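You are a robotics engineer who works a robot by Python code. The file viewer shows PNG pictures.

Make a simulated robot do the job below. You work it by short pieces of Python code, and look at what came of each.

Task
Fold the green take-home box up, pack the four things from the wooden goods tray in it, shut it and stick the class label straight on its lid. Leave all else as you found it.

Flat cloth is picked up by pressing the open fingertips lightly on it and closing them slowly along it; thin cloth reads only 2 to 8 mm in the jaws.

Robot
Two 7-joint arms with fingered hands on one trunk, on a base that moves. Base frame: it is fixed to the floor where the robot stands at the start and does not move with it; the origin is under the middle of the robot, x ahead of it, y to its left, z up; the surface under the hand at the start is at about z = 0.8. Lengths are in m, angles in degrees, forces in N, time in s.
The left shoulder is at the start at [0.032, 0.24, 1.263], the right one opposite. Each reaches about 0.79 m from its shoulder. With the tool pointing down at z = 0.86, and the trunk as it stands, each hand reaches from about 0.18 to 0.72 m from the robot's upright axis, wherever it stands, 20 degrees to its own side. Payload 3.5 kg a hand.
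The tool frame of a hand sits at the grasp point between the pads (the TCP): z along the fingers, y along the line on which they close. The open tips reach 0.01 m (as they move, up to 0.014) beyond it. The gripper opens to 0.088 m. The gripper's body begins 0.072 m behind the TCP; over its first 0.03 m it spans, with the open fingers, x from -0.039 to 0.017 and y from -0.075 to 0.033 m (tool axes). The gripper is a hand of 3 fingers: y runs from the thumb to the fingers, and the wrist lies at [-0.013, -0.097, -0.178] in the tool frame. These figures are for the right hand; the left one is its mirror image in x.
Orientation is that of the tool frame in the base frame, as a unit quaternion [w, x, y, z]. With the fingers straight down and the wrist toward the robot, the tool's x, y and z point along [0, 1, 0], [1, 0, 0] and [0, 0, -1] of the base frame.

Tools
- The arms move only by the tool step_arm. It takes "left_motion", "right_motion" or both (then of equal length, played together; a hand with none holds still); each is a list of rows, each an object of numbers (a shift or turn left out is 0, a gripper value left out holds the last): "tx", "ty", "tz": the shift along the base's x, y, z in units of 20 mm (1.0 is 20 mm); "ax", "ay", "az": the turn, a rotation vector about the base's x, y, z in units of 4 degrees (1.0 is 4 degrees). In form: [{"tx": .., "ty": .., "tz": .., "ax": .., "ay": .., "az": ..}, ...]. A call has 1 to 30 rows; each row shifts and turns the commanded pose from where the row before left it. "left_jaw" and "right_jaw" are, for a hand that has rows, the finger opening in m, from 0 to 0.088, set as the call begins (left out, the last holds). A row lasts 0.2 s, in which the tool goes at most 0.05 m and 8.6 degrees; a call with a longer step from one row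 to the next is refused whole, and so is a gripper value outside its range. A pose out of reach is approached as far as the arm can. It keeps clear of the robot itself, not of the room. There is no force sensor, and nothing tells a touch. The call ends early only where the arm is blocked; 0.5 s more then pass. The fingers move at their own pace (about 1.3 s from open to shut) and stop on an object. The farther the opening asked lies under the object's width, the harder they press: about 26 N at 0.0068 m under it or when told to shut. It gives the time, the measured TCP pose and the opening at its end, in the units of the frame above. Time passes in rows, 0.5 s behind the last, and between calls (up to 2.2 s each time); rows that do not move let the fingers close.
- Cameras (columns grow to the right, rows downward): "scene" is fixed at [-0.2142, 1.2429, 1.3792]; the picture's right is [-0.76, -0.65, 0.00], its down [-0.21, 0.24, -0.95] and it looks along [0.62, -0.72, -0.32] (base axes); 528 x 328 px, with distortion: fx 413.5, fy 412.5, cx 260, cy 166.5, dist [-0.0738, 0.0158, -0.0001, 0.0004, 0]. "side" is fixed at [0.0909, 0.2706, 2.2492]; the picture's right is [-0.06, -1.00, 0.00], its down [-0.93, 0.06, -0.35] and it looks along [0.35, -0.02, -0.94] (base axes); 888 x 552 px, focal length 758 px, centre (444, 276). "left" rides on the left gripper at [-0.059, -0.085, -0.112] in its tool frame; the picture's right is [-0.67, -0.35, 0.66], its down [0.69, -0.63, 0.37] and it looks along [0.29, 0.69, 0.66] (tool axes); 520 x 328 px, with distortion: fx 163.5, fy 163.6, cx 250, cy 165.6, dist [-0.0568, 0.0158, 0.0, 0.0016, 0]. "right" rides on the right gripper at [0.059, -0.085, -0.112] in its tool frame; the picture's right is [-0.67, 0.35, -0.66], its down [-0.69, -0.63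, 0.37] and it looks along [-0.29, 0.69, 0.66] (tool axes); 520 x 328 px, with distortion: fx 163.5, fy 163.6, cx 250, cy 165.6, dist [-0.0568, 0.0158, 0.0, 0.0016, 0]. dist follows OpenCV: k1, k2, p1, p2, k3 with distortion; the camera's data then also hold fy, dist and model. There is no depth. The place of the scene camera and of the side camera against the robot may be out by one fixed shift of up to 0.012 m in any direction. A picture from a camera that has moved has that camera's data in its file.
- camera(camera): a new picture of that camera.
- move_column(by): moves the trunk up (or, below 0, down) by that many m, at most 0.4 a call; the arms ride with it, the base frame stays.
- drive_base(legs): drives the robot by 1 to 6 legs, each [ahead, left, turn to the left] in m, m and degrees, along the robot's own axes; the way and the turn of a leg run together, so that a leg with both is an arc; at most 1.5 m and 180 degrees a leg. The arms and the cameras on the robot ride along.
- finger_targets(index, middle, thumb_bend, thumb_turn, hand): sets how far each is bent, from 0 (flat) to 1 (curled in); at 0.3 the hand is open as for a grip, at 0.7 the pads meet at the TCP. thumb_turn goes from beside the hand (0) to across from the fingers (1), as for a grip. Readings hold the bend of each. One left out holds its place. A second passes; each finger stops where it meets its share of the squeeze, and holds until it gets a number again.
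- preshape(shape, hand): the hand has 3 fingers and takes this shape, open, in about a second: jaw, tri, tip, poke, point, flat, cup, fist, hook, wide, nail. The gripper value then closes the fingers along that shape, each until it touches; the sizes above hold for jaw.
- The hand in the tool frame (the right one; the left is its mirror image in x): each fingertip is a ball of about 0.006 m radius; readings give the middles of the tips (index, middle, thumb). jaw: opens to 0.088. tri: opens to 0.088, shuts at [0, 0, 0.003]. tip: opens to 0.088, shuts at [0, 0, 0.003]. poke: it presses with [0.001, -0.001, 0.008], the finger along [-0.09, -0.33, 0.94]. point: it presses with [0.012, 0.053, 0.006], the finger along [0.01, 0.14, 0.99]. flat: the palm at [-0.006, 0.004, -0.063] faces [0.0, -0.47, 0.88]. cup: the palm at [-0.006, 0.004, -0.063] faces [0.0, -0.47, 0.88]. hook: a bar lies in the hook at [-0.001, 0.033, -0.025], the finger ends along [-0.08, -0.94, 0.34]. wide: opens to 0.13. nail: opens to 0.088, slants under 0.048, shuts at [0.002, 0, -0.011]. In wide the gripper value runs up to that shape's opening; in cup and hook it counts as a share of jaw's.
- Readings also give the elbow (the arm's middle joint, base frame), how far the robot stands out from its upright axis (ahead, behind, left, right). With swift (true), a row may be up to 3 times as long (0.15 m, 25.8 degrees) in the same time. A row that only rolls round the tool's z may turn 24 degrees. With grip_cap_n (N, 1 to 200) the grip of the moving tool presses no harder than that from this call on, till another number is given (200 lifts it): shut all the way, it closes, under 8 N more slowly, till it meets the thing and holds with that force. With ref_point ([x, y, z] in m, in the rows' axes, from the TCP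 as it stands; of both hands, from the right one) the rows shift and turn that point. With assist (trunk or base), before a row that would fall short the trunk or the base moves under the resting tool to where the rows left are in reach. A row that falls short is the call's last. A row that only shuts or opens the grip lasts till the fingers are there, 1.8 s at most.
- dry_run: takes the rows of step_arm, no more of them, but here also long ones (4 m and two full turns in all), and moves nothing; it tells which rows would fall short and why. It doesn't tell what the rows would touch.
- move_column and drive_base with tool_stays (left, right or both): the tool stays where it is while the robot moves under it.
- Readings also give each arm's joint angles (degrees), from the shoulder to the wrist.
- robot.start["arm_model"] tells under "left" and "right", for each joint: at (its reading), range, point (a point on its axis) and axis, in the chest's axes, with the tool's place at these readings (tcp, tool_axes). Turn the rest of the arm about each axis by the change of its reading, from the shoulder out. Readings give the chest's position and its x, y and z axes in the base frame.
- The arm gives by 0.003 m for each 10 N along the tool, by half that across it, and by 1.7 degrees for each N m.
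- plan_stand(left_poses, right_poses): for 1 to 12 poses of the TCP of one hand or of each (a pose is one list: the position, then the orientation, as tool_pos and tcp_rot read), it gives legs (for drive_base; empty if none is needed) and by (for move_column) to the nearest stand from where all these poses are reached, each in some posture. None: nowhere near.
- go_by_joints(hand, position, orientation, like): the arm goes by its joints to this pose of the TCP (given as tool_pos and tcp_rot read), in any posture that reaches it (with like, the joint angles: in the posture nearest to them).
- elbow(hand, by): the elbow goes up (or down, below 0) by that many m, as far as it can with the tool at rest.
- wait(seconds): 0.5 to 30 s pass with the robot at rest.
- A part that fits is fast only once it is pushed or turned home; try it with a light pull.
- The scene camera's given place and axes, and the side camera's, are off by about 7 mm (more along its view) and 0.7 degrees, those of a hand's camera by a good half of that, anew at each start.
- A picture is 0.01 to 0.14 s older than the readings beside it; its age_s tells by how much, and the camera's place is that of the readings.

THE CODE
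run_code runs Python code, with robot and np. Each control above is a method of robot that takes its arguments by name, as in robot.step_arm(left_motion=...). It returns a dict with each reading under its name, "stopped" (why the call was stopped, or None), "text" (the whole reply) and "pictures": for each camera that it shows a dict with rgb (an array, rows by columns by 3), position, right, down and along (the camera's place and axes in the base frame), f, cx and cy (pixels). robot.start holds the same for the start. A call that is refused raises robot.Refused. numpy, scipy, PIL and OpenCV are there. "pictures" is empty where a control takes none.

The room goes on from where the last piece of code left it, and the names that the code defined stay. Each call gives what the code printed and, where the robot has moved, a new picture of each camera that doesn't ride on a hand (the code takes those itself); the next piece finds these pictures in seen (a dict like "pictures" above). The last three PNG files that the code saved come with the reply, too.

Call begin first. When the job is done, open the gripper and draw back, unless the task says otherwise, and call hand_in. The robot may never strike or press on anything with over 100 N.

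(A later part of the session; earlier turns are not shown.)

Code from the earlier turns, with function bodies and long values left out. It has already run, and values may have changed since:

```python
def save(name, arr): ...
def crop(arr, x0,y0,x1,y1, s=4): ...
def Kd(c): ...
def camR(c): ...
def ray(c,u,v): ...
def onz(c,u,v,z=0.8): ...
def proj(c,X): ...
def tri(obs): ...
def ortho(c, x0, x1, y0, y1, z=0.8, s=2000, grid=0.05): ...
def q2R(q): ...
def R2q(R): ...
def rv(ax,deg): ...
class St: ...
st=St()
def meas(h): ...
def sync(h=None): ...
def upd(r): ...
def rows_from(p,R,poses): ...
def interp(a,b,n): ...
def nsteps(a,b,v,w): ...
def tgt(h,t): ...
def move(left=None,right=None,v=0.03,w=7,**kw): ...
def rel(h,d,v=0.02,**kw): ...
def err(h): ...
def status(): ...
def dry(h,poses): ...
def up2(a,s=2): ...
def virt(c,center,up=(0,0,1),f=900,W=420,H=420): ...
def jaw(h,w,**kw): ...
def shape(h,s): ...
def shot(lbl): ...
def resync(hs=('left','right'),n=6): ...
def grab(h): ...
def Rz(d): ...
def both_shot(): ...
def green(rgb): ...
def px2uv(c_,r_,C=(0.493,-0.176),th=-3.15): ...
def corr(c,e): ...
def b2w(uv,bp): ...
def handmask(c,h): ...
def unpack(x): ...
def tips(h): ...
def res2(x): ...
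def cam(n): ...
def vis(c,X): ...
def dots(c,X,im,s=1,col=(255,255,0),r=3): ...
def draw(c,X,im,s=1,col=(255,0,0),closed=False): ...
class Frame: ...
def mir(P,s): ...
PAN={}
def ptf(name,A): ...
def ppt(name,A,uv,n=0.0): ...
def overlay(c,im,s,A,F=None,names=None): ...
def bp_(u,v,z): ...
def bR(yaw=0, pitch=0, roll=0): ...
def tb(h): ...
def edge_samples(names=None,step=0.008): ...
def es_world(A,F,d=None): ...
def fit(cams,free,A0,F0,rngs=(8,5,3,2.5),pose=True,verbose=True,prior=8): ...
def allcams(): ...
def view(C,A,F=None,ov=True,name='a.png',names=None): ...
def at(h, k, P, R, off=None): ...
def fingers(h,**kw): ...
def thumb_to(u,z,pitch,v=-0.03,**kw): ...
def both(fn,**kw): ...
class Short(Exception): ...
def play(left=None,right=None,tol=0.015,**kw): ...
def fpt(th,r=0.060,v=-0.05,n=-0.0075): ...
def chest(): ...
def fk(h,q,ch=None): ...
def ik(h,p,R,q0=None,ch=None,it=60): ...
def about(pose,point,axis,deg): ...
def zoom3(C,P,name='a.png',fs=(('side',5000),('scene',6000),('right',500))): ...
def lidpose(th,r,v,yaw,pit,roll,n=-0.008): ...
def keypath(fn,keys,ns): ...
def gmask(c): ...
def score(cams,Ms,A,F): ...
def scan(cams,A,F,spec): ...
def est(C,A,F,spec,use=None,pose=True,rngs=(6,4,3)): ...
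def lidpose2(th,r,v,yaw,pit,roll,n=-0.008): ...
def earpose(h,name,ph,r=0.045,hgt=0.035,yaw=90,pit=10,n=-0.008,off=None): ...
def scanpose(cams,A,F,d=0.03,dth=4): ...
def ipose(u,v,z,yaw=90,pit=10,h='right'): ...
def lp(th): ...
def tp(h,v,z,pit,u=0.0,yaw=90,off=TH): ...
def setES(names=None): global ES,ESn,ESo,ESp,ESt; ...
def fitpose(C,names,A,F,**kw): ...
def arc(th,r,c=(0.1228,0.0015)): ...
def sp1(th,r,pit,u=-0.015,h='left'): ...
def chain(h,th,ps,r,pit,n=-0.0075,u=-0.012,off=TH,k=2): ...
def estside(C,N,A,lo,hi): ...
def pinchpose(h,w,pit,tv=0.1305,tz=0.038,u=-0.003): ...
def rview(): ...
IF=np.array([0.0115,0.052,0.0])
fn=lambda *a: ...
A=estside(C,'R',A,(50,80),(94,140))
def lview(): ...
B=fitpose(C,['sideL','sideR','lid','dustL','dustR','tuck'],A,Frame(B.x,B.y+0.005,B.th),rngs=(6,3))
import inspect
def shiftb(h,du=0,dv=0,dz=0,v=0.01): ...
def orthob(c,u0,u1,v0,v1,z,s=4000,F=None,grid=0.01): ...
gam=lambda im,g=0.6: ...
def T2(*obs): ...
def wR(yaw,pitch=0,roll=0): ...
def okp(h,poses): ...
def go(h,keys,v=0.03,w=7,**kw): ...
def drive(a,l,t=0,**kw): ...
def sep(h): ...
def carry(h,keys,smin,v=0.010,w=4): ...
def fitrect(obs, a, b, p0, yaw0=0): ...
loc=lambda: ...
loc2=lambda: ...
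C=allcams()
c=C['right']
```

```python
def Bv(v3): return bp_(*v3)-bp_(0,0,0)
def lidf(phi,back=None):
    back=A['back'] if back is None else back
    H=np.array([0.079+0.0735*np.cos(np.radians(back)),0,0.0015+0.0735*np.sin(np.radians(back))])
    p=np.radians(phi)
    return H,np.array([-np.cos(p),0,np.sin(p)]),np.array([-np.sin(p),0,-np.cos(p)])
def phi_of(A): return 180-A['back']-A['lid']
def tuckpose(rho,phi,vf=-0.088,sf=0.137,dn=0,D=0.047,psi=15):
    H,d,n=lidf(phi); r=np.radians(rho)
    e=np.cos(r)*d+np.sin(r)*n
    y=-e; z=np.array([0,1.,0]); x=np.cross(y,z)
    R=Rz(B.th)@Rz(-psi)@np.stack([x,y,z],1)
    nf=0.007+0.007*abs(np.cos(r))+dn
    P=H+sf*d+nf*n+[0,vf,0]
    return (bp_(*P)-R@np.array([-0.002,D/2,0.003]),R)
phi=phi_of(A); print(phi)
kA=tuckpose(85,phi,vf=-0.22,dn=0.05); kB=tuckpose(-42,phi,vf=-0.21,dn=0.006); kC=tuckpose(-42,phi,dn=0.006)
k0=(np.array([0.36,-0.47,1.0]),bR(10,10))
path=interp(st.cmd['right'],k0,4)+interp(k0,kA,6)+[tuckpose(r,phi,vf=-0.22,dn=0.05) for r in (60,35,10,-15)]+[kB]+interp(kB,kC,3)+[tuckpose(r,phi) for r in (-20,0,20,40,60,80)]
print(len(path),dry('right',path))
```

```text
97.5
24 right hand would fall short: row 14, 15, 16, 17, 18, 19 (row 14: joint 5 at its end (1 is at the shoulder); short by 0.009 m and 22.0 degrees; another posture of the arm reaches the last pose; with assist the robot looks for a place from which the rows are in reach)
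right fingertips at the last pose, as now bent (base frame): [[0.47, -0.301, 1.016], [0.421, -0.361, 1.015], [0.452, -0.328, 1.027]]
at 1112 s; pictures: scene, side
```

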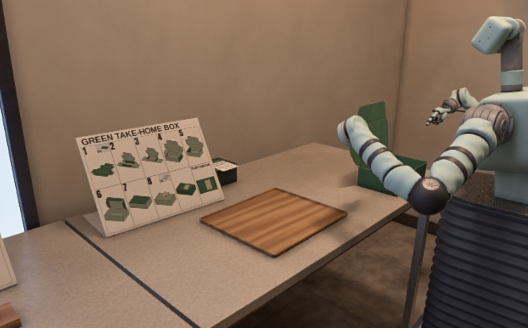

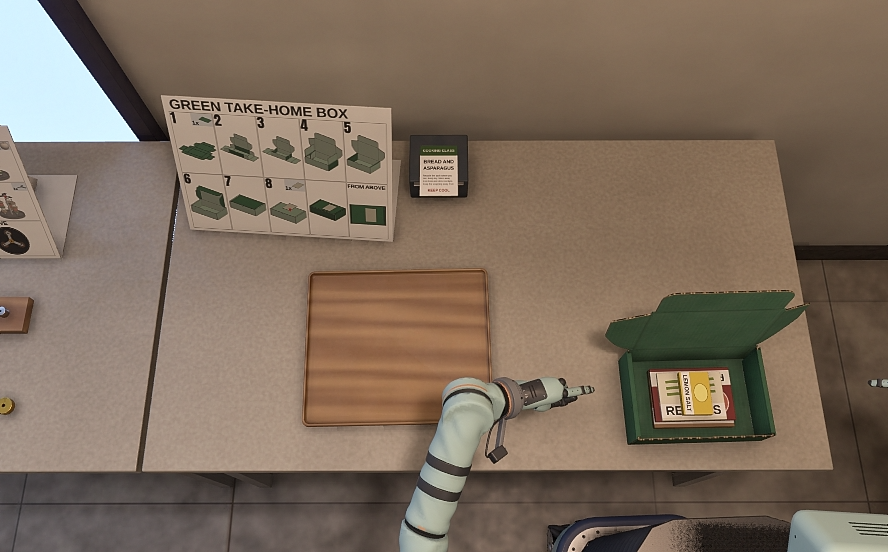

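```python
print([j['range'] for j in robot.start['arm_model']['right']['joints']] if 'joints' in robot.start['arm_model']['right'] else robot.start['arm_model']['right'])
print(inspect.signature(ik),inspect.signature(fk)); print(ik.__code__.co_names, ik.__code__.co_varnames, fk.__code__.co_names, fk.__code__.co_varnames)
print(fk('right',st.last['right_joint angles']))
```

```text
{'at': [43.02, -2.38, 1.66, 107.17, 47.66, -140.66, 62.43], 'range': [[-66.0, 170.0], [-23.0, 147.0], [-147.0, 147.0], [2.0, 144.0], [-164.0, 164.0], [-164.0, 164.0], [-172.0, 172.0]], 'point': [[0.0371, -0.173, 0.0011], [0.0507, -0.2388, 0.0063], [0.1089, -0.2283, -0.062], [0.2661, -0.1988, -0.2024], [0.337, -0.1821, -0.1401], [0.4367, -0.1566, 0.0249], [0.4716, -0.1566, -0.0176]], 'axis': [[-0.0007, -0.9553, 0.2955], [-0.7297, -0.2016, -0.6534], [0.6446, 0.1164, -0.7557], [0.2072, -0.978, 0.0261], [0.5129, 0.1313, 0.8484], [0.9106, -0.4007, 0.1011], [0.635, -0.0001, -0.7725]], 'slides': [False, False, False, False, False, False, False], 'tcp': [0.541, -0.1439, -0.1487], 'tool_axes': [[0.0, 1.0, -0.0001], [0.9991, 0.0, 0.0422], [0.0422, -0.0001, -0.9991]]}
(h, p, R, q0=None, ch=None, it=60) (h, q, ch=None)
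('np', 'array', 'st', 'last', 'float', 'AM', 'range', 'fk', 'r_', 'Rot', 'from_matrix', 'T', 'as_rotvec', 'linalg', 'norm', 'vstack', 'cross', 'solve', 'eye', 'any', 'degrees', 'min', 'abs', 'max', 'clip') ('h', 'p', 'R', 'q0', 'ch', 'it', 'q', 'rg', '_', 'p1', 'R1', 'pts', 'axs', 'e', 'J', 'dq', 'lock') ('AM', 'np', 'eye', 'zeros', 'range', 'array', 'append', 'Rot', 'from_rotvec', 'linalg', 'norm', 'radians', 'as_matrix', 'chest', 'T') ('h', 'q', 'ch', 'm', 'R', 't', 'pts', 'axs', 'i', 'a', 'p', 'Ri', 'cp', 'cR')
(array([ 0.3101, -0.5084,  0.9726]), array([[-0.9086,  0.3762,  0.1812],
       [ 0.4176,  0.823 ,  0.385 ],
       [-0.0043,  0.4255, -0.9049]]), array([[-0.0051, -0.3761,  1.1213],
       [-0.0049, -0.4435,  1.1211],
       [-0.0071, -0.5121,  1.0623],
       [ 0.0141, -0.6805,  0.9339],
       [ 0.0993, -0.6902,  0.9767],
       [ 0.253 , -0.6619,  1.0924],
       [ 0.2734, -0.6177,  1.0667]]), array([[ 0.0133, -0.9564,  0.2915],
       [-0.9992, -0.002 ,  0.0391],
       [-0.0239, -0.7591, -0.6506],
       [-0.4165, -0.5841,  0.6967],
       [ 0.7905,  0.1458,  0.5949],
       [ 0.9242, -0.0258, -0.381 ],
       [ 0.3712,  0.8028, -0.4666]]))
at 1112 s; pictures: none, as the robot has not moved
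```

```python
RG={h:np.array(robot.start['arm_model'][h]['range']) for h in ('left','right')}
print(ik('right',*st.cmd['right']))
def marg(h,q): return np.min(np.minimum(q-RG[h][:,0],RG[h][:,1]-q))
def sols(h,pose,n=60,seed=0,ch=None):
    rng=np.random.default_rng(seed); out=[]
    for i in range(n):
        q0=RG[h][:,0]+rng.uniform(0.15,0.85,7)*(RG[h][:,1]-RG[h][:,0])
        r=ik(h,pose[0],pose[1],q0=q0,ch=ch); q=np.array(r[0])
        p,R,pts,_=fk(h,q,ch)
        if np.linalg.norm(p-pose[0])<0.002 and np.abs(R-pose[1]).max()<0.02: out.append((marg(h,q),q,pts[3]))
    out.sort(key=lambda t:-t[0]); return out
for psi in (15,35):
  for rho in (-42,0,85):
    s=sols('right',tuckpose(rho,phi,psi=psi),40)
    print(psi,rho,len(s))
    for m,q,e in s[:6]: print('   ',round(m),np.round(q),np.round(e,2))
```

```text
(array([  7.851 ,  49.4533,  26.0033, 120.4583, 137.0167, -99.0869, -11.6254]), np.float64(3.211927998925917e-05), array([[-0.0051, -0.3761,  1.1213],
       [-0.0048, -0.4435,  1.121 ],
       [-0.0067, -0.512 ,  1.0621],
       [ 0.0153, -0.6799,  0.9332],
       [ 0.1009, -0.6901,  0.9753],
       [ 0.2555, -0.6629,  1.09  ],
       [ 0.2759, -0.6188,  1.0643]]))
15 -42 21
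    38 [ 90.  47. -80.  57. -64. 126. -92.] [ 0.29 -0.57  1.13]
    36 [ 87.  46. -72.  57. -71. 128. -90.] [ 0.29 -0.57  1.12]
    34 [ 85.  45. -67.  57. -76. 130. -89.] [ 0.29 -0.57  1.11]
    28 [ 80.  42. -54.  57. -89. 136. -88.] [ 0.29 -0.56  1.09]
    27 [ 79.  42. -52.  57. -91. 137. -88.] [ 0.29 -0.56  1.08]
    25 [ 77.  41. -48.  57. -96. 139. -88.] [ 0.29 -0.56  1.07]
15 0 30
    57 [ 65.  51. -34.  87. -93. 105. -88.] [ 0.24 -0.62  1.05]
    57 [ 76.  60. -55.  87. -72.  91. -90.] [ 0.24 -0.64  1.11]
    57 [ 77.  61. -58.  87. -70.  90. -90.] [ 0.24 -0.64  1.12]
    55 [ 63.  49. -31.  87. -97. 109. -88.] [ 0.24 -0.62  1.04]
    49 [  61.   45.  -25.   87. -105.  115.  -89.] [ 0.24 -0.61  1.02]
    48 [  61.   44.  -23.   87. -107.  116.  -90.] [ 0.24 -0.6   1.02]
15 85 27
    32 [ 28.  23.   3. 112. 109. -79.  80.] [ 0.13 -0.55  0.87]
    32 [ 29.  17.   8. 112. 108. -87.  83.] [ 0.13 -0.52  0.86]
    32 [  29.   39.   -9.  112.  -98.   58. -138.] [ 0.12 -0.62  0.91]
    32 [ 29.  14.  10. 112. 107. -91.  84.] [ 0.13 -0.51  0.86]
    32 [  29.   38.   -8.  112. -100.   60. -138.] [ 0.12 -0.61  0.9 ]
    32 [  34.   55.  -24.  112.  -76.   38. -139.] [ 0.13 -0.67  0.97]
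35 -42 0
35 0 15
    48 [  94.   52.  -81.   68.  -65.  110. -124.] [ 0.28 -0.59  1.16]
    47 [  86.   50.  -66.   68.  -78.  117. -121.] [ 0.28 -0.59  1.13]
    37 [  78.   45.  -48.   68.  -96.  127. -121.] [ 0.28 -0.58  1.09]
    34 [  76.   44.  -43.   67. -102.  130. -121.] [ 0.28 -0.57  1.08]
    32 [  76.   43.  -42.   67. -104.  132. -122.] [ 0.28 -0.57  1.07]
    29 [  74.   42.  -38.   67. -109.  135. -123.] [ 0.28 -0.57  1.07]
35 85 29
    31 [  39.   23.    4.   93.  133. -102.   75.] [ 0.18 -0.54  0.9 ]
    28 [ 89.  70. -98.  94.   6.  57. 144.] [ 0.22 -0.66  1.16]
    27 [ 39.  31.  -5.  93. 137. -91.  68.] [ 0.18 -0.58  0.91]
    27 [  44.    4.   24.   93.  132. -133.   93.] [ 0.19 -0.45  0.89]
    26 [ 40.  34.  -7.  93. 138. -87.  66.] [ 0.18 -0.59  0.92]
    24 [  45.    1.   28.   93.  133. -139.   97.] [ 0.2  -0.44  0.89]
at 1112 s; pictures: none, as the robot has not moved
```

```python
kF=(np.array([0.36,-0.66,1.03]),tuckpose(50,phi)[1])
s=[x for x in sols('right',kF,60) if x[1][5]>0]
for m,q,e in s[:5]: print('   ',round(m),np.round(q),np.round(e,2))
go('right',[(np.array([0.35,-0.62,1.02]),bR(50,25))],v=0.03)
shape('right','jaw'); jaw('right',0.035,grip_cap_n=15)
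qF=s[0][1]
r=robot.go_by_joints(hand='right',position=list(map(float,kF[0])),orientation=list(map(float,R2q(kF[1]))),like=list(map(float,qF)))
upd(r); print(r['stopped'],r['text'][:300]); sync(); resync(); status()
kA=tuckpose(20,phi,vf=-0.25,dn=0.02)
path=interp(st.cmd['right'],kA,5)+interp(kA,kB,5)+interp(kB,kC,3)+[tuckpose(r,phi) for r in (-20,0,20,40,60,80)]
print(len(path),dry('right',path))
```

```text
13 [ 102.   97. -129.   69.  -26.  104.  159.] [ 0.1  -0.72  1.21]
    8 [  85.   99. -106.   69.  -32.  103.  164.] [ 0.09 -0.73  1.2 ]
    3 [ 65.  99. -80.  69. -37. 104. 169.] [ 0.08 -0.73  1.18]
    2 [ 60.  99. -74.  69. -38. 104. 170.] [ 0.08 -0.73  1.18]
    2 [-62. 145.  -4.  59.   5. 124. 131.] [ 0.16 -0.66  1.23]
None time: 1120.8
left_tool_pos: [0.3431, 0.0579, 0.9719]
left_tcp_rot: [0.215, 0.967, 0.132, 0.029]
left_opening: 0.0805
left_shape: point
left_bend: [0.29, 1.0, 0.99, 0.87]
left_fingertips: [[-0.0125, 0.0539, 0.0], [0.008, -0.0059, -0.0481], [-0.015, 0.0274, -0.0226]]
left_joint angles: [7.0, 63.8, 15.
resync left [ 0.5  0.3 -0.8]
resync right [-0.8  0.6 -0.9]
left [0.3426 0.0584 0.9708] err [-1.   0.2 -0.3] [ 0.  -0.1  0. ] open 0.0805 q [7.0, 64.0, 14.9, 118.5, 140.6, -81.7, -25.7] elb [0.056, 0.3075, 0.9942]
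right [ 0.36   -0.6616  1.0294] err [-0.2 -1.2 -0.2] [-0.  -0.   0.1] open 0.0334 q [96.6, 98.1, -121.1, 69.5, -28.3, 103.2, 161.6] elb [0.0913, -0.7222, 1.208]
19 right hand would fall short: row 2, 3, 4, 5, 6, 7, 8, 9, 10, 11, 12, 13, 14, 15, 16, 17, 18 (row 2: joint 3, 7 at its end (1 is at the shoulder); short by 0.024 m and 4.0 degrees; another posture of the arm reaches the last pose; with assist the robot looks for a place from which the rows are in reach)
right fingertips at the last pose, as now bent (base frame): [[0.441, -0.305, 1.019], [0.437, -0.305, 1.006], [0.395, -0.315, 1.029]]
at 1124 s; pictures: scene, side
```

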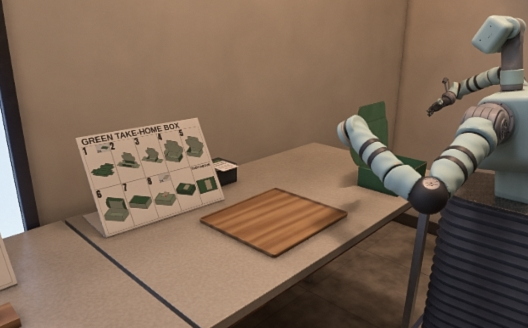

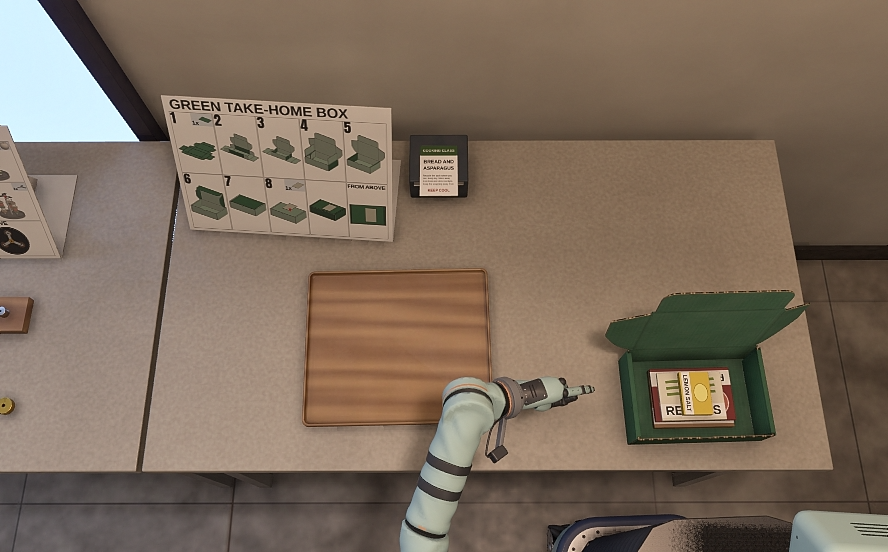

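```python
def trace(h,poses,q0,ch=None):
    q=np.array(q0,float); out=[]
    for p,R in poses:
        r=ik(h,p,R,q0=q,ch=ch); q=np.array(r[0]); out.append((q.copy(),float(r[1]),r[2][3]))
    return out
k00=tuckpose(0,phi); 
for psi in (15,0,-15):
    kF=(np.array([0.38,-0.60,1.05]),tuckpose(10,phi,psi=psi)[1])
    t=trace('right',interp(k00,kF,10),[65,51,-34,87,-93,105,-88])
    print(psi,np.round(t[-1][0]),round(t[-1][1],4),np.round(t[-1][2],2),round(min(marg('right',x[0]) for x in t)))
```

```text
15 [  51.   84.  -34.   69.  -89.  133. -148.] 0.0001 [ 0.12 -0.72  1.13] 24
0 [  30.   87.  -12.   81.  -77.  112. -123.] 0.0 [ 0.07 -0.74  1.11] 49
-15 [   9.   84.   11.   92.  -75.   96. -101.] 0.0 [ 0.03 -0.74  1.1 ] 46
at 1124 s; pictures: none, as the robot has not moved
```

```python
kF=(np.array([0.37,-0.63,1.06]),tuckpose(10,phi,psi=0)[1])
t=trace('right',interp(k00,kF,10),[65,51,-34,87,-93,105,-88]); qF=t[-1][0]; print(np.round(qF))
def gbj(h,pose,q):
    r=robot.go_by_joints(hand=h,position=list(map(float,pose[0])),orientation=list(map(float,R2q(pose[1]))),like=list(map(float,q)))
    upd(r); print('stopped',r['stopped']); sync(); resync(); status()
gbj('right',kF,qF)
kA=tuckpose(-10,phi,vf=-0.27,dn=0.015,psi=10)
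path=interp(st.cmd['right'],kA,5)+interp(kA,kB,5)+interp(kB,kC,3)+[tuckpose(r,phi) for r in (-20,0,20,40,60,80)]
print(len(path),dry('right',path))
```

```text
[  30.   90.  -14.   75.  -78.  118. -131.]
stopped None
resync left [ 0.5 -0.7  0.2]
resync right [ 1.  -0.2  0.5]
left [0.3435 0.0582 0.9721] err [0.7 0.6 1.1] [ 0. -0.  0.] open 0.0805 q [7.1, 64.7, 15.4, 118.8, 141.1, -81.4, -25.5] elb [0.0545, 0.3095, 0.9921]
right [ 0.3715 -0.6304  1.0606] err [ 1.  -0.1  0.6] [ 0.  -0.1 -0.1] open 0.0334 q [30.0, 91.5, -14.5, 76.0, -75.0, 117.2, -130.5] elb [0.0648, -0.74, 1.1332]
19 every row is in reach
right fingertips at the last pose, as now bent (base frame): [[0.441, -0.305, 1.018], [0.437, -0.305, 1.005], [0.395, -0.315, 1.028]]
at 1132 s; pictures: scene, side
```

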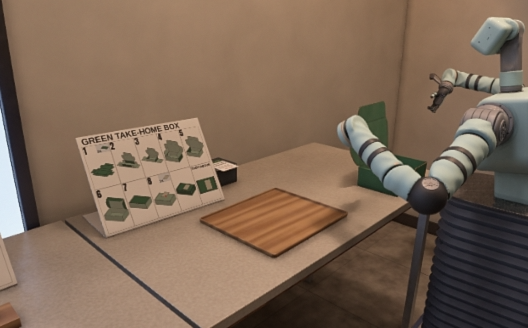

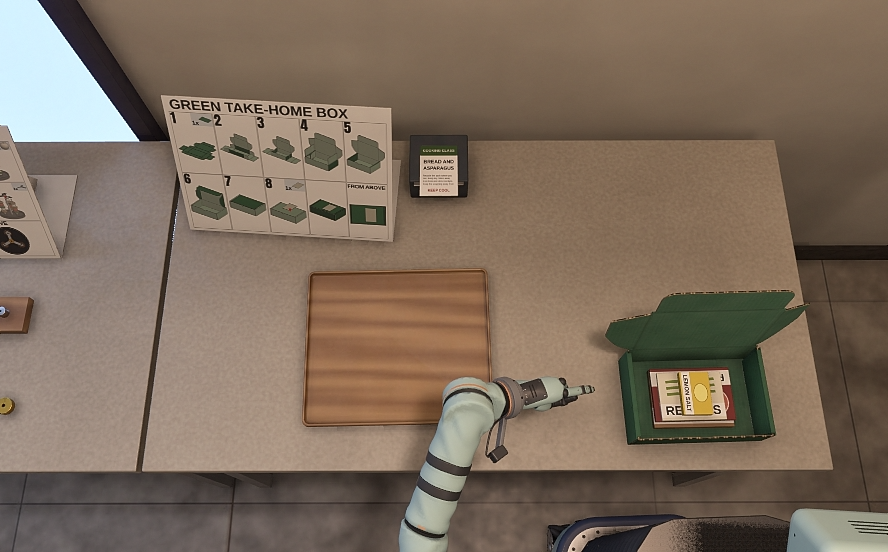

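```python
kB2=tuckpose(-42,phi,vf=-0.135,dn=0.006)
go('right',[kA,kB],v=0.025)
go('right',[kB2],v=0.012)
C=allcams()
def lidc(h,phi):
    H,d,n=lidf(phi); t=tb(h)/1000-H
    return np.round(np.stack([t@d,t@n,t[:,1]],1)*1000,1)
print(lidc('right',phi)); status()
view(C,A,B,True,'b.png')
```

```text
[[ 131.8   15.5 -135.1]
 [ 141.4   25.7 -136. ]
 [ 171.   -12.1 -125.6]]
left [0.3436 0.0586 0.9713] err [0.8 0.9 0.3] [-0.   0.1 -0. ] open 0.0805 q [6.9, 64.3, 15.1, 118.8, 140.8, -81.4, -25.8] elb [0.0552, 0.3082, 0.9961]
right [ 0.4447 -0.3512  1.0273] err [-1.6 -0.4  0.5] [-0.   0.1  0. ] open 0.0334 q [77.8, 49.5, -55.4, 60.6, -88.9, 140.1, -93.3] elb [0.2695, -0.5957, 1.0934]
at 1138 s; pictures: scene, side, b.png
```

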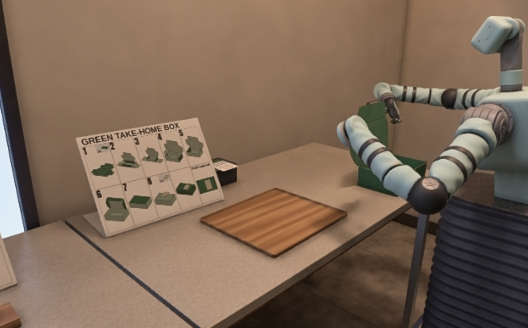

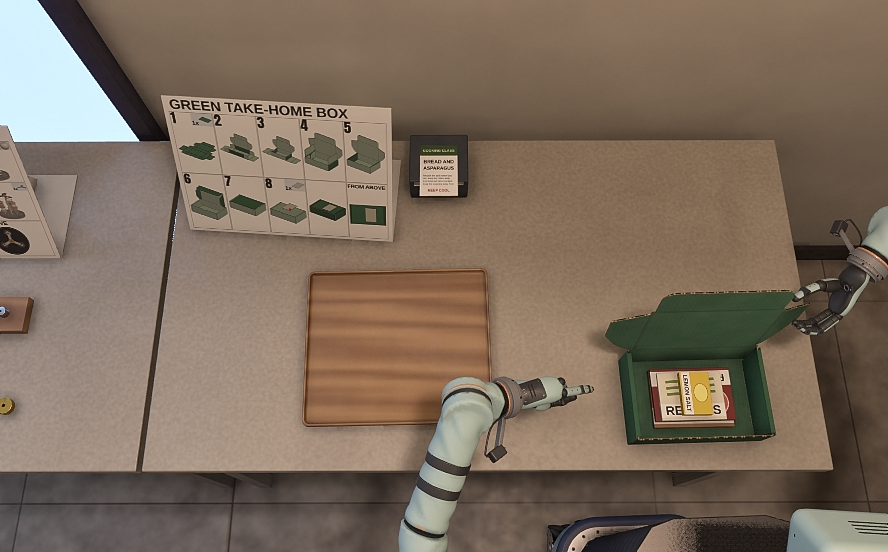

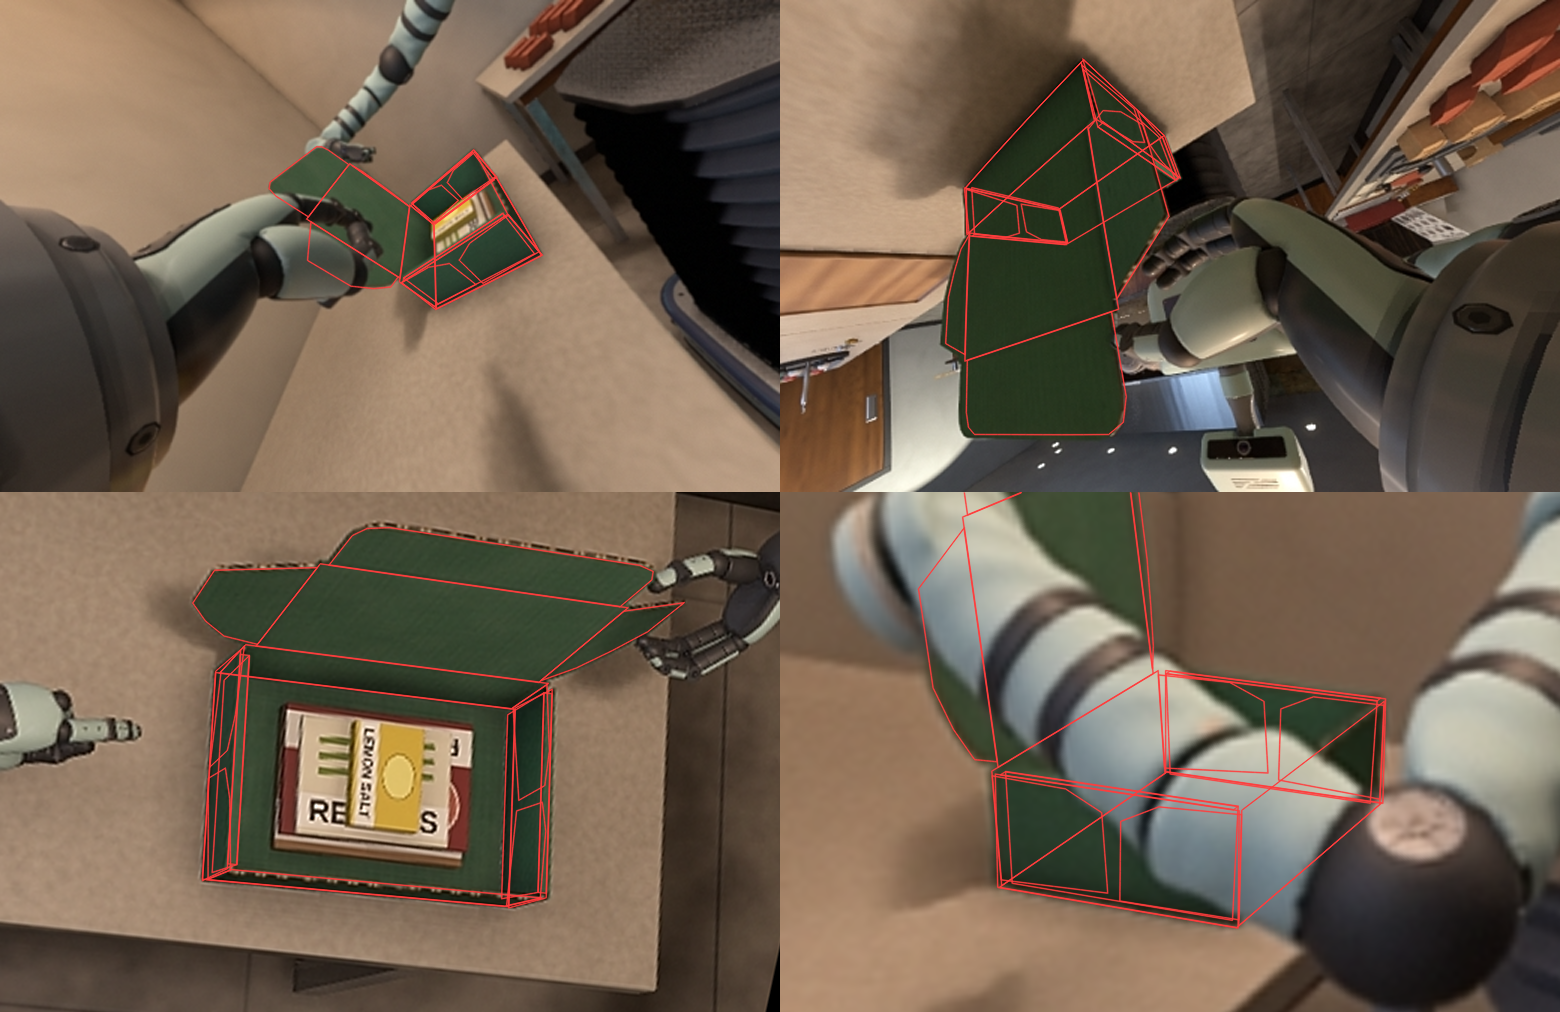

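```python
vf=-0.092
go('right',[tuckpose(-42,phi,vf=vf,dn=0.006)],v=0.008)
print(lidc('right',phi))
play(right=[tuckpose(r,phi,vf=vf,dn=d) for r,d in zip(np.linspace(-38,35,16),np.maximum(0,np.linspace(0.005,-0.01,16)))])
print(lidc('right',phi)); status()
C=allcams()
A2=dict(A); A2['tuck']=66
view(C,A2,B,True,'b.png')
```

```text
[[132.   15.1 -91.8]
 [141.7  25.3 -92.6]
 [171.3 -12.4 -82.2]]
[[139.7  10.4 -89.1]
 [132.2  21.1 -92.4]
 [177.3  40.  -96.8]]
left [0.3436 0.0583 0.9714] err [0.8 0.6 0.4] [-0.   0.1 -0. ] open 0.0805 q [7.0, 64.4, 15.1, 118.7, 140.8, -81.4, -25.8] elb [0.0552, 0.3082, 0.9961]
right [ 0.4235 -0.3138  1.0344] err [-2.6  0.3  0.3] [0.  0.9 0.2] open 0.0347 q [50.3, 55.8, -24.1, 105.4, -94.1, 80.0, -96.6] elb [0.1907, -0.66, 1.0165]
at 1143 s; pictures: scene, side, b.png
```

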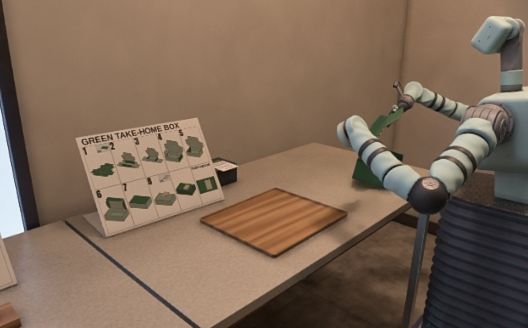

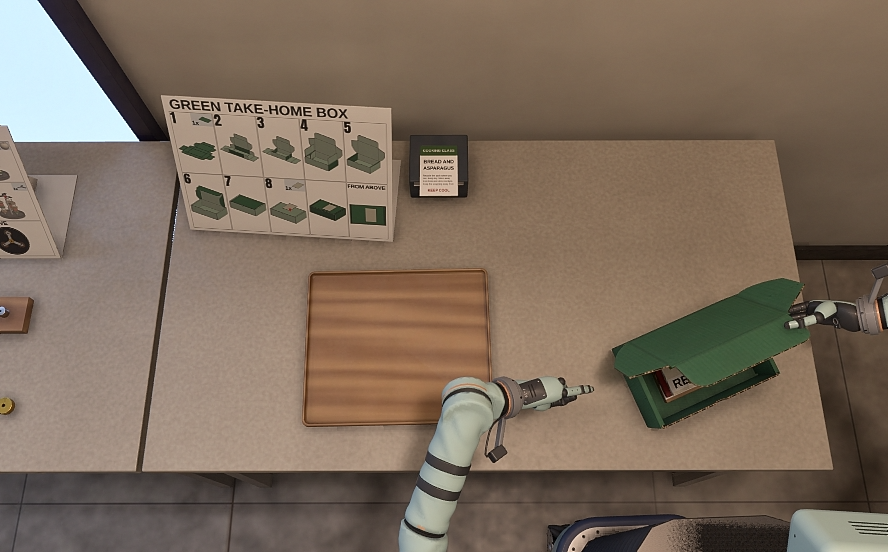

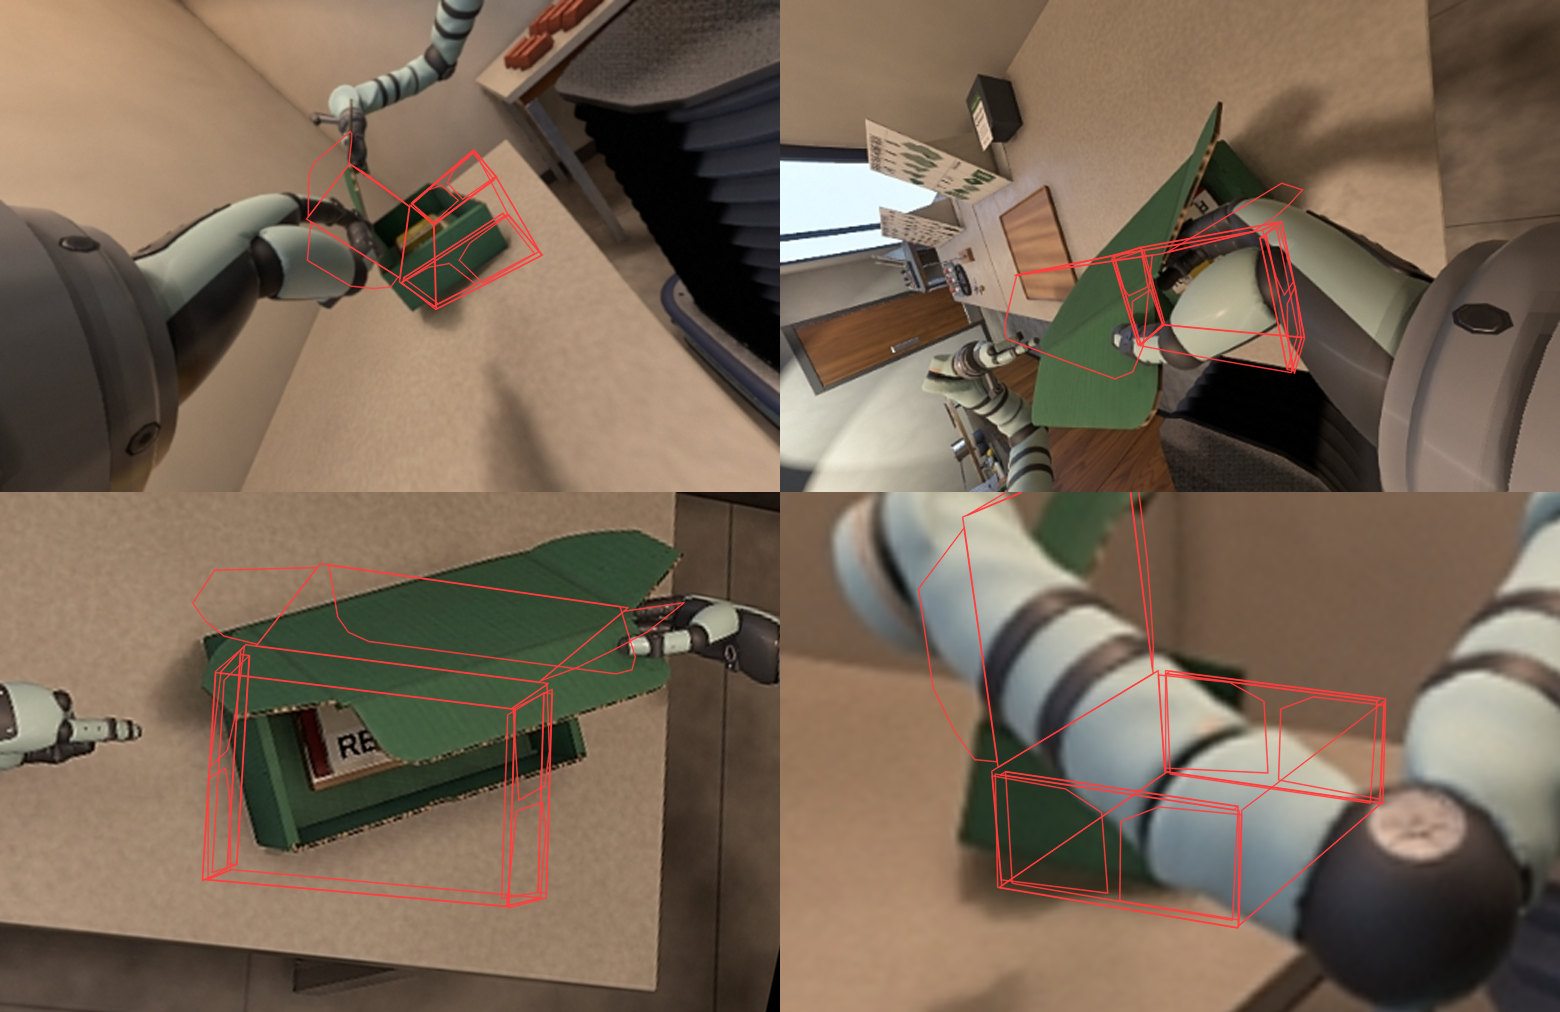

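```python
play(right=[tuckpose(r,phi,vf=vf,dn=0.003) for r in np.linspace(32,-15,16)])
print(lidc('right',phi)); status()
C=allcams()
view(C,A,B,False,'b.png')
```

```text
[[135.1   9.8 -90.1]
 [137.8  24.5 -92.1]
 [182.4   3.6 -86. ]]
left [0.3438 0.0587 0.9711] err [1.  1.1 0.1] [-0.   0.1 -0. ] open 0.0805 q [6.9, 64.4, 15.2, 118.8, 140.8, -81.4, -25.7] elb [0.0552, 0.3082, 0.9961]
right [ 0.4409 -0.3089  1.0336] err [-0.7  0.8 -0.2] [0.1 0.2 0.1] open 0.0352 q [70.9, 51.0, -42.5, 79.3, -87.3, 113.0, -85.3] elb [0.2524, -0.614, 1.0726]
at 1147 s; pictures: scene, side, b.png
```

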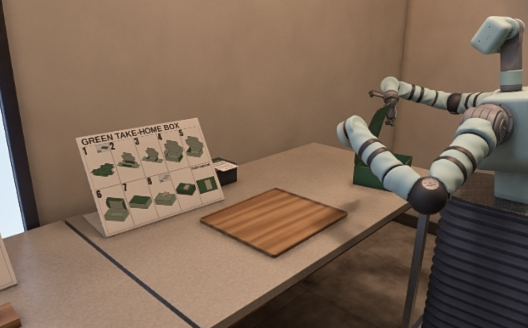

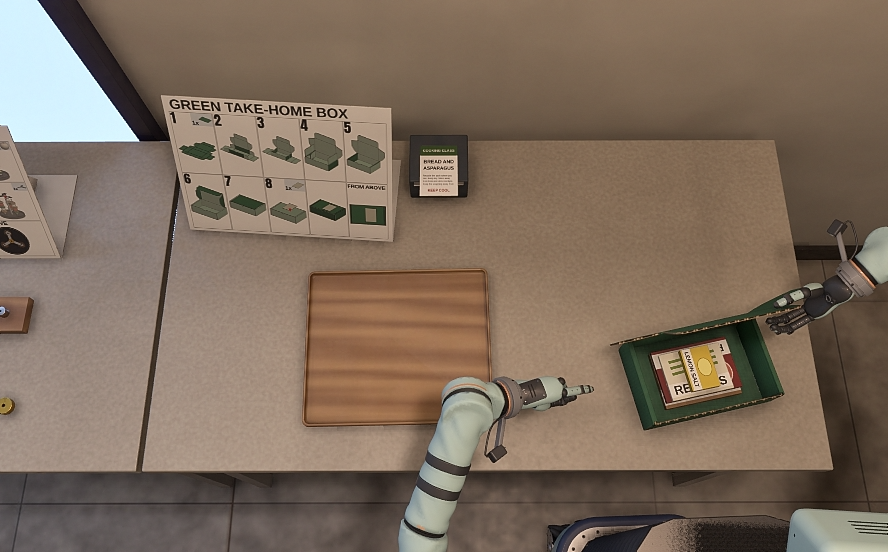

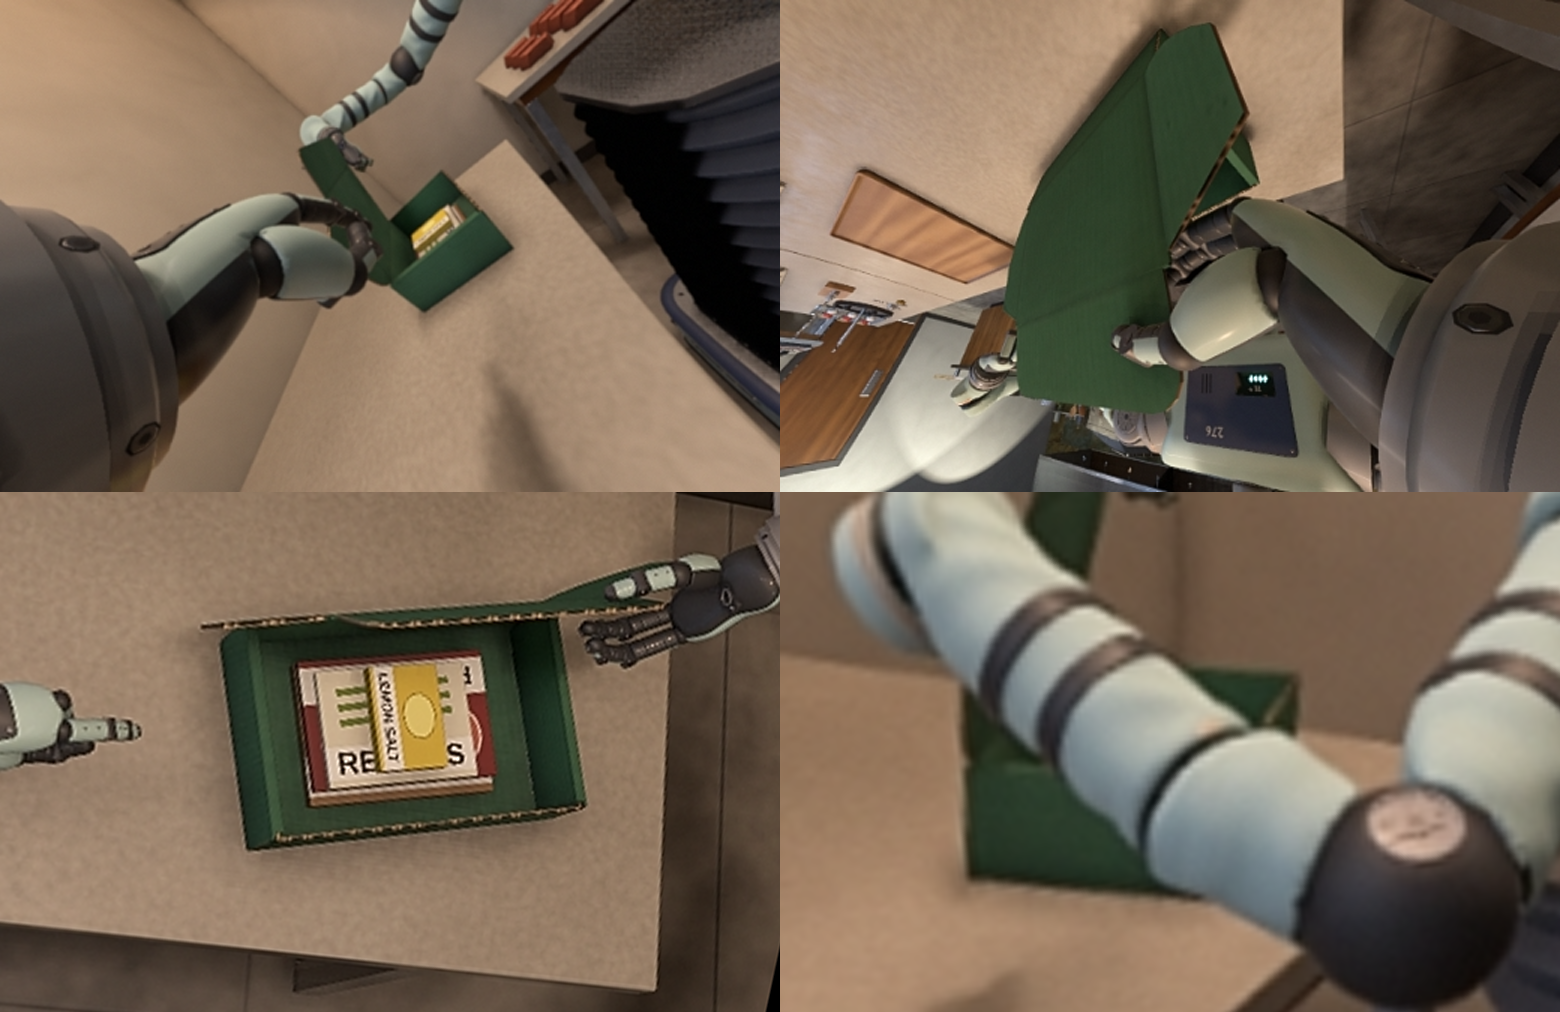

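```python
p,R=tuckpose(-28,phi,vf=vf,dn=0.008)
go('right',[(p,R),(p+np.array([0.014,-0.06,0.004]),R),(p+np.array([0.02,-0.13,0.02]),R)],v=0.01)
C=allcams()
A1=dict(A); A1.update(lid=16,tuck=8)
B1=Frame(0.378,-0.215,11)
r=est(C,A1,B1,{'lid':(0,30),'tuck':(-5,25),'dustR':(-40,10),'dustL':(-15,15),'back':(84,91)},rngs=(12,8,6))
print(r)
```

```text
Frame(0.3971,-0.2317,9.47) {'lid': (19.5, 124), 'tuck': (0.8, 93), 'dustR': (-18.6, 41), 'dustL': (3.6, 54), 'back': (82.8, 111)} n [401, 173, 477, 443] med 1.11
({'front': 89, 'back': np.float64(82.80303716647416), 'lid': np.float64(19.467767214507315), 'dustR': np.float64(-18.631497132980968), 'dustL': np.float64(3.5644477983995886), 'beR': 86, 'feR': 86, 'feL': np.float64(86.25359907944811), 'beL': 86, 'sideL': 90, 'brL': 90, 'inL': 90, 'sideR': 90, 'brR': 90, 'inR': 90, 'tuck': np.float64(0.8413930967815068)}, Frame(0.3971,-0.2317,9.47))
at 1151 s; pictures: scene, side
```

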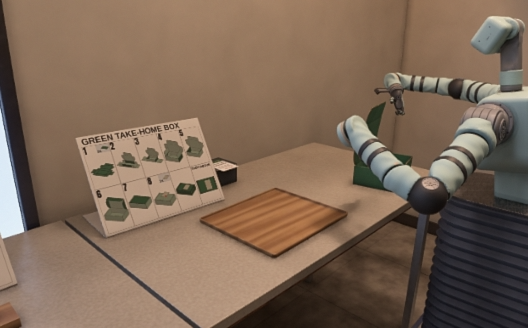

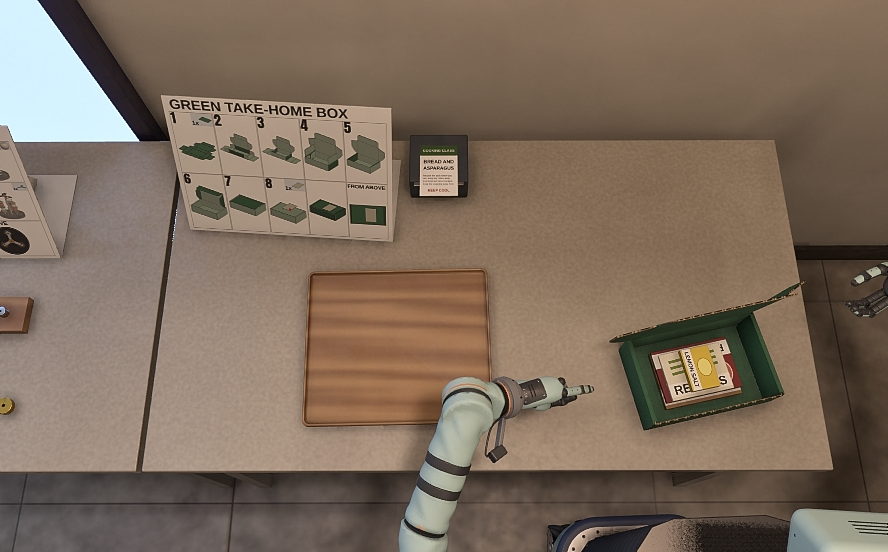

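```python
A1,B1=r
r=est(C,A1,B1,{'lid':(5,30),'tuck':(-5,25),'dustR':(-40,10),'dustL':(-15,15),'back':(82,91)},rngs=(6,4,3))
A1,B1=r
view(C,A1,B1,True,'b.png')
```

```text
Frame(0.3966,-0.2312,9.45) {'lid': (21.0, 104), 'tuck': (1.5, 81), 'dustR': (-11.4, 41), 'dustL': (13.3, 37), 'back': (81.7, 96)} n [287, 181, 371, 309] med 0.76
at 1151 s; pictures: b.png
```

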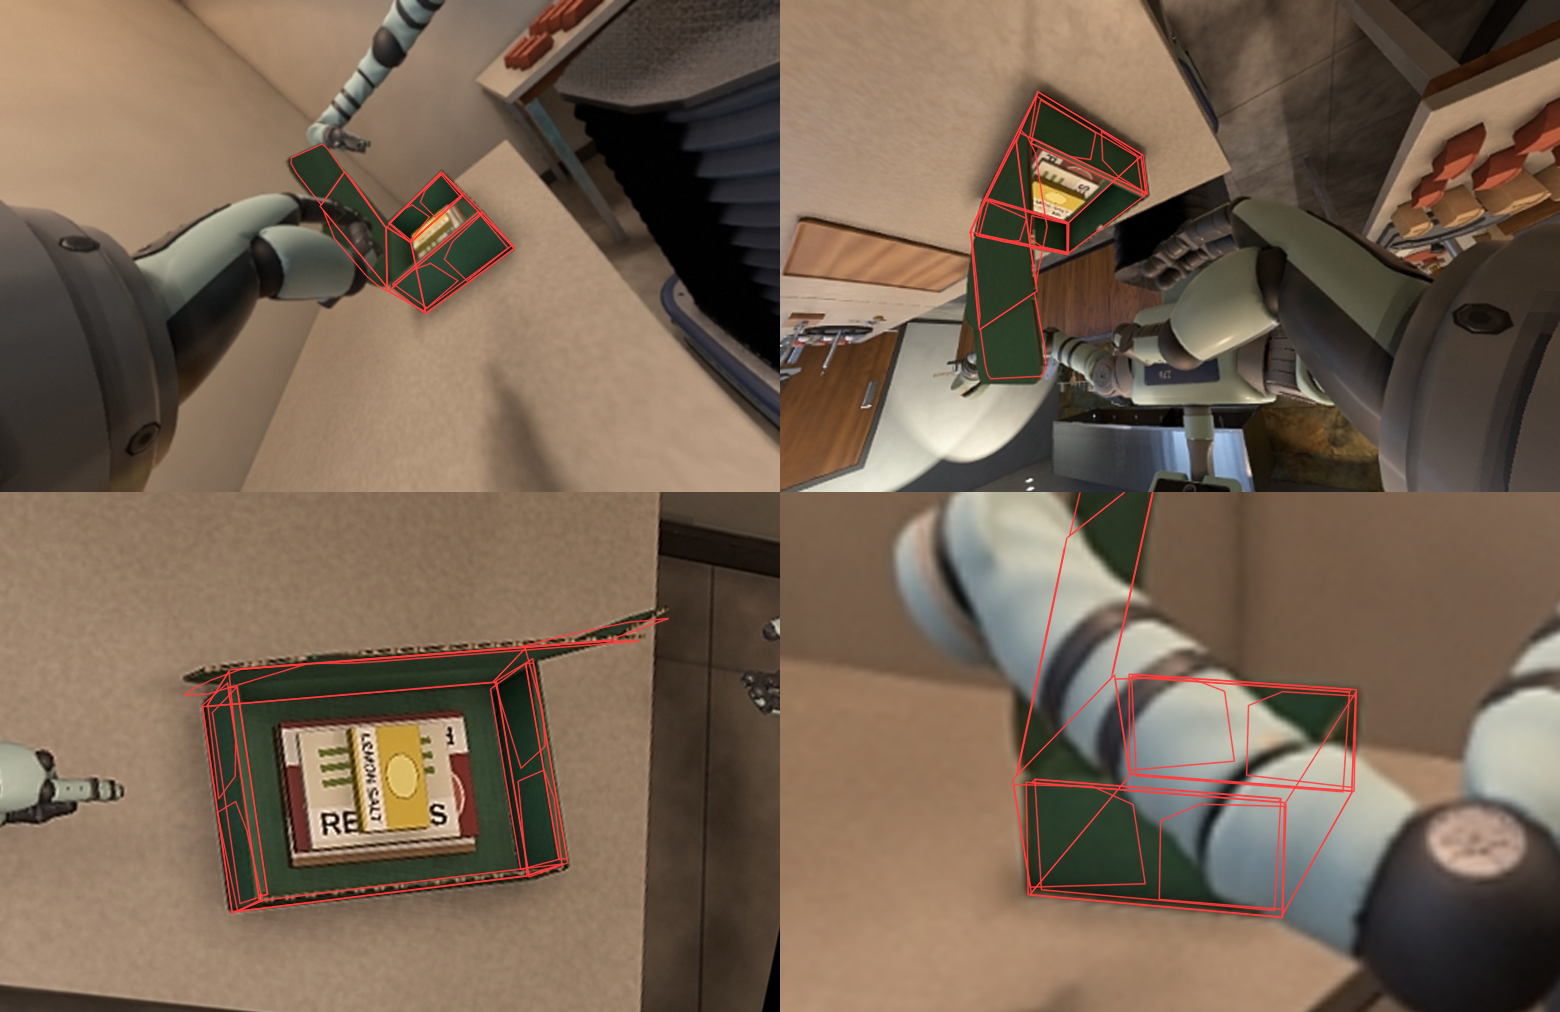

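```python
B.x,B.y,B.th=B1.x,B1.y,B1.th
print(B, bp_(0,0,0))
def zv(c,P,A,f=600,W=520,H=520,names=('base','front','back','lid','tuck','sideL','sideR','dustL','dustR'),F=None,g=0.7,ov=True):
    v=virt(c,P,f=f,W=W,H=H); im=gam(v['rgb'],g).copy()
    if ov: overlay(v,im,1,A,F or B,names=list(names))
    return im
A2=dict(A1); A2.update(back=87,lid=14,dustR=-20,dustL=2,tuck=2)
save('a.png',np.hstack([zv(C['right'],bp_(0.04,-0.11,0.13),A2,f=520,W=520,H=700),zv(C['left'],bp_(0.03,0.11,0.1),A2,f=700,W=520,H=700),zv(C['side'],bp_(0.03,0,0.1),A2,f=2600,W=700,H=700)]))
```

```text
Frame(0.3966,-0.2312,9.45) [ 0.3966 -0.2312  0.8   ]
at 1151 s; pictures: a.png
```

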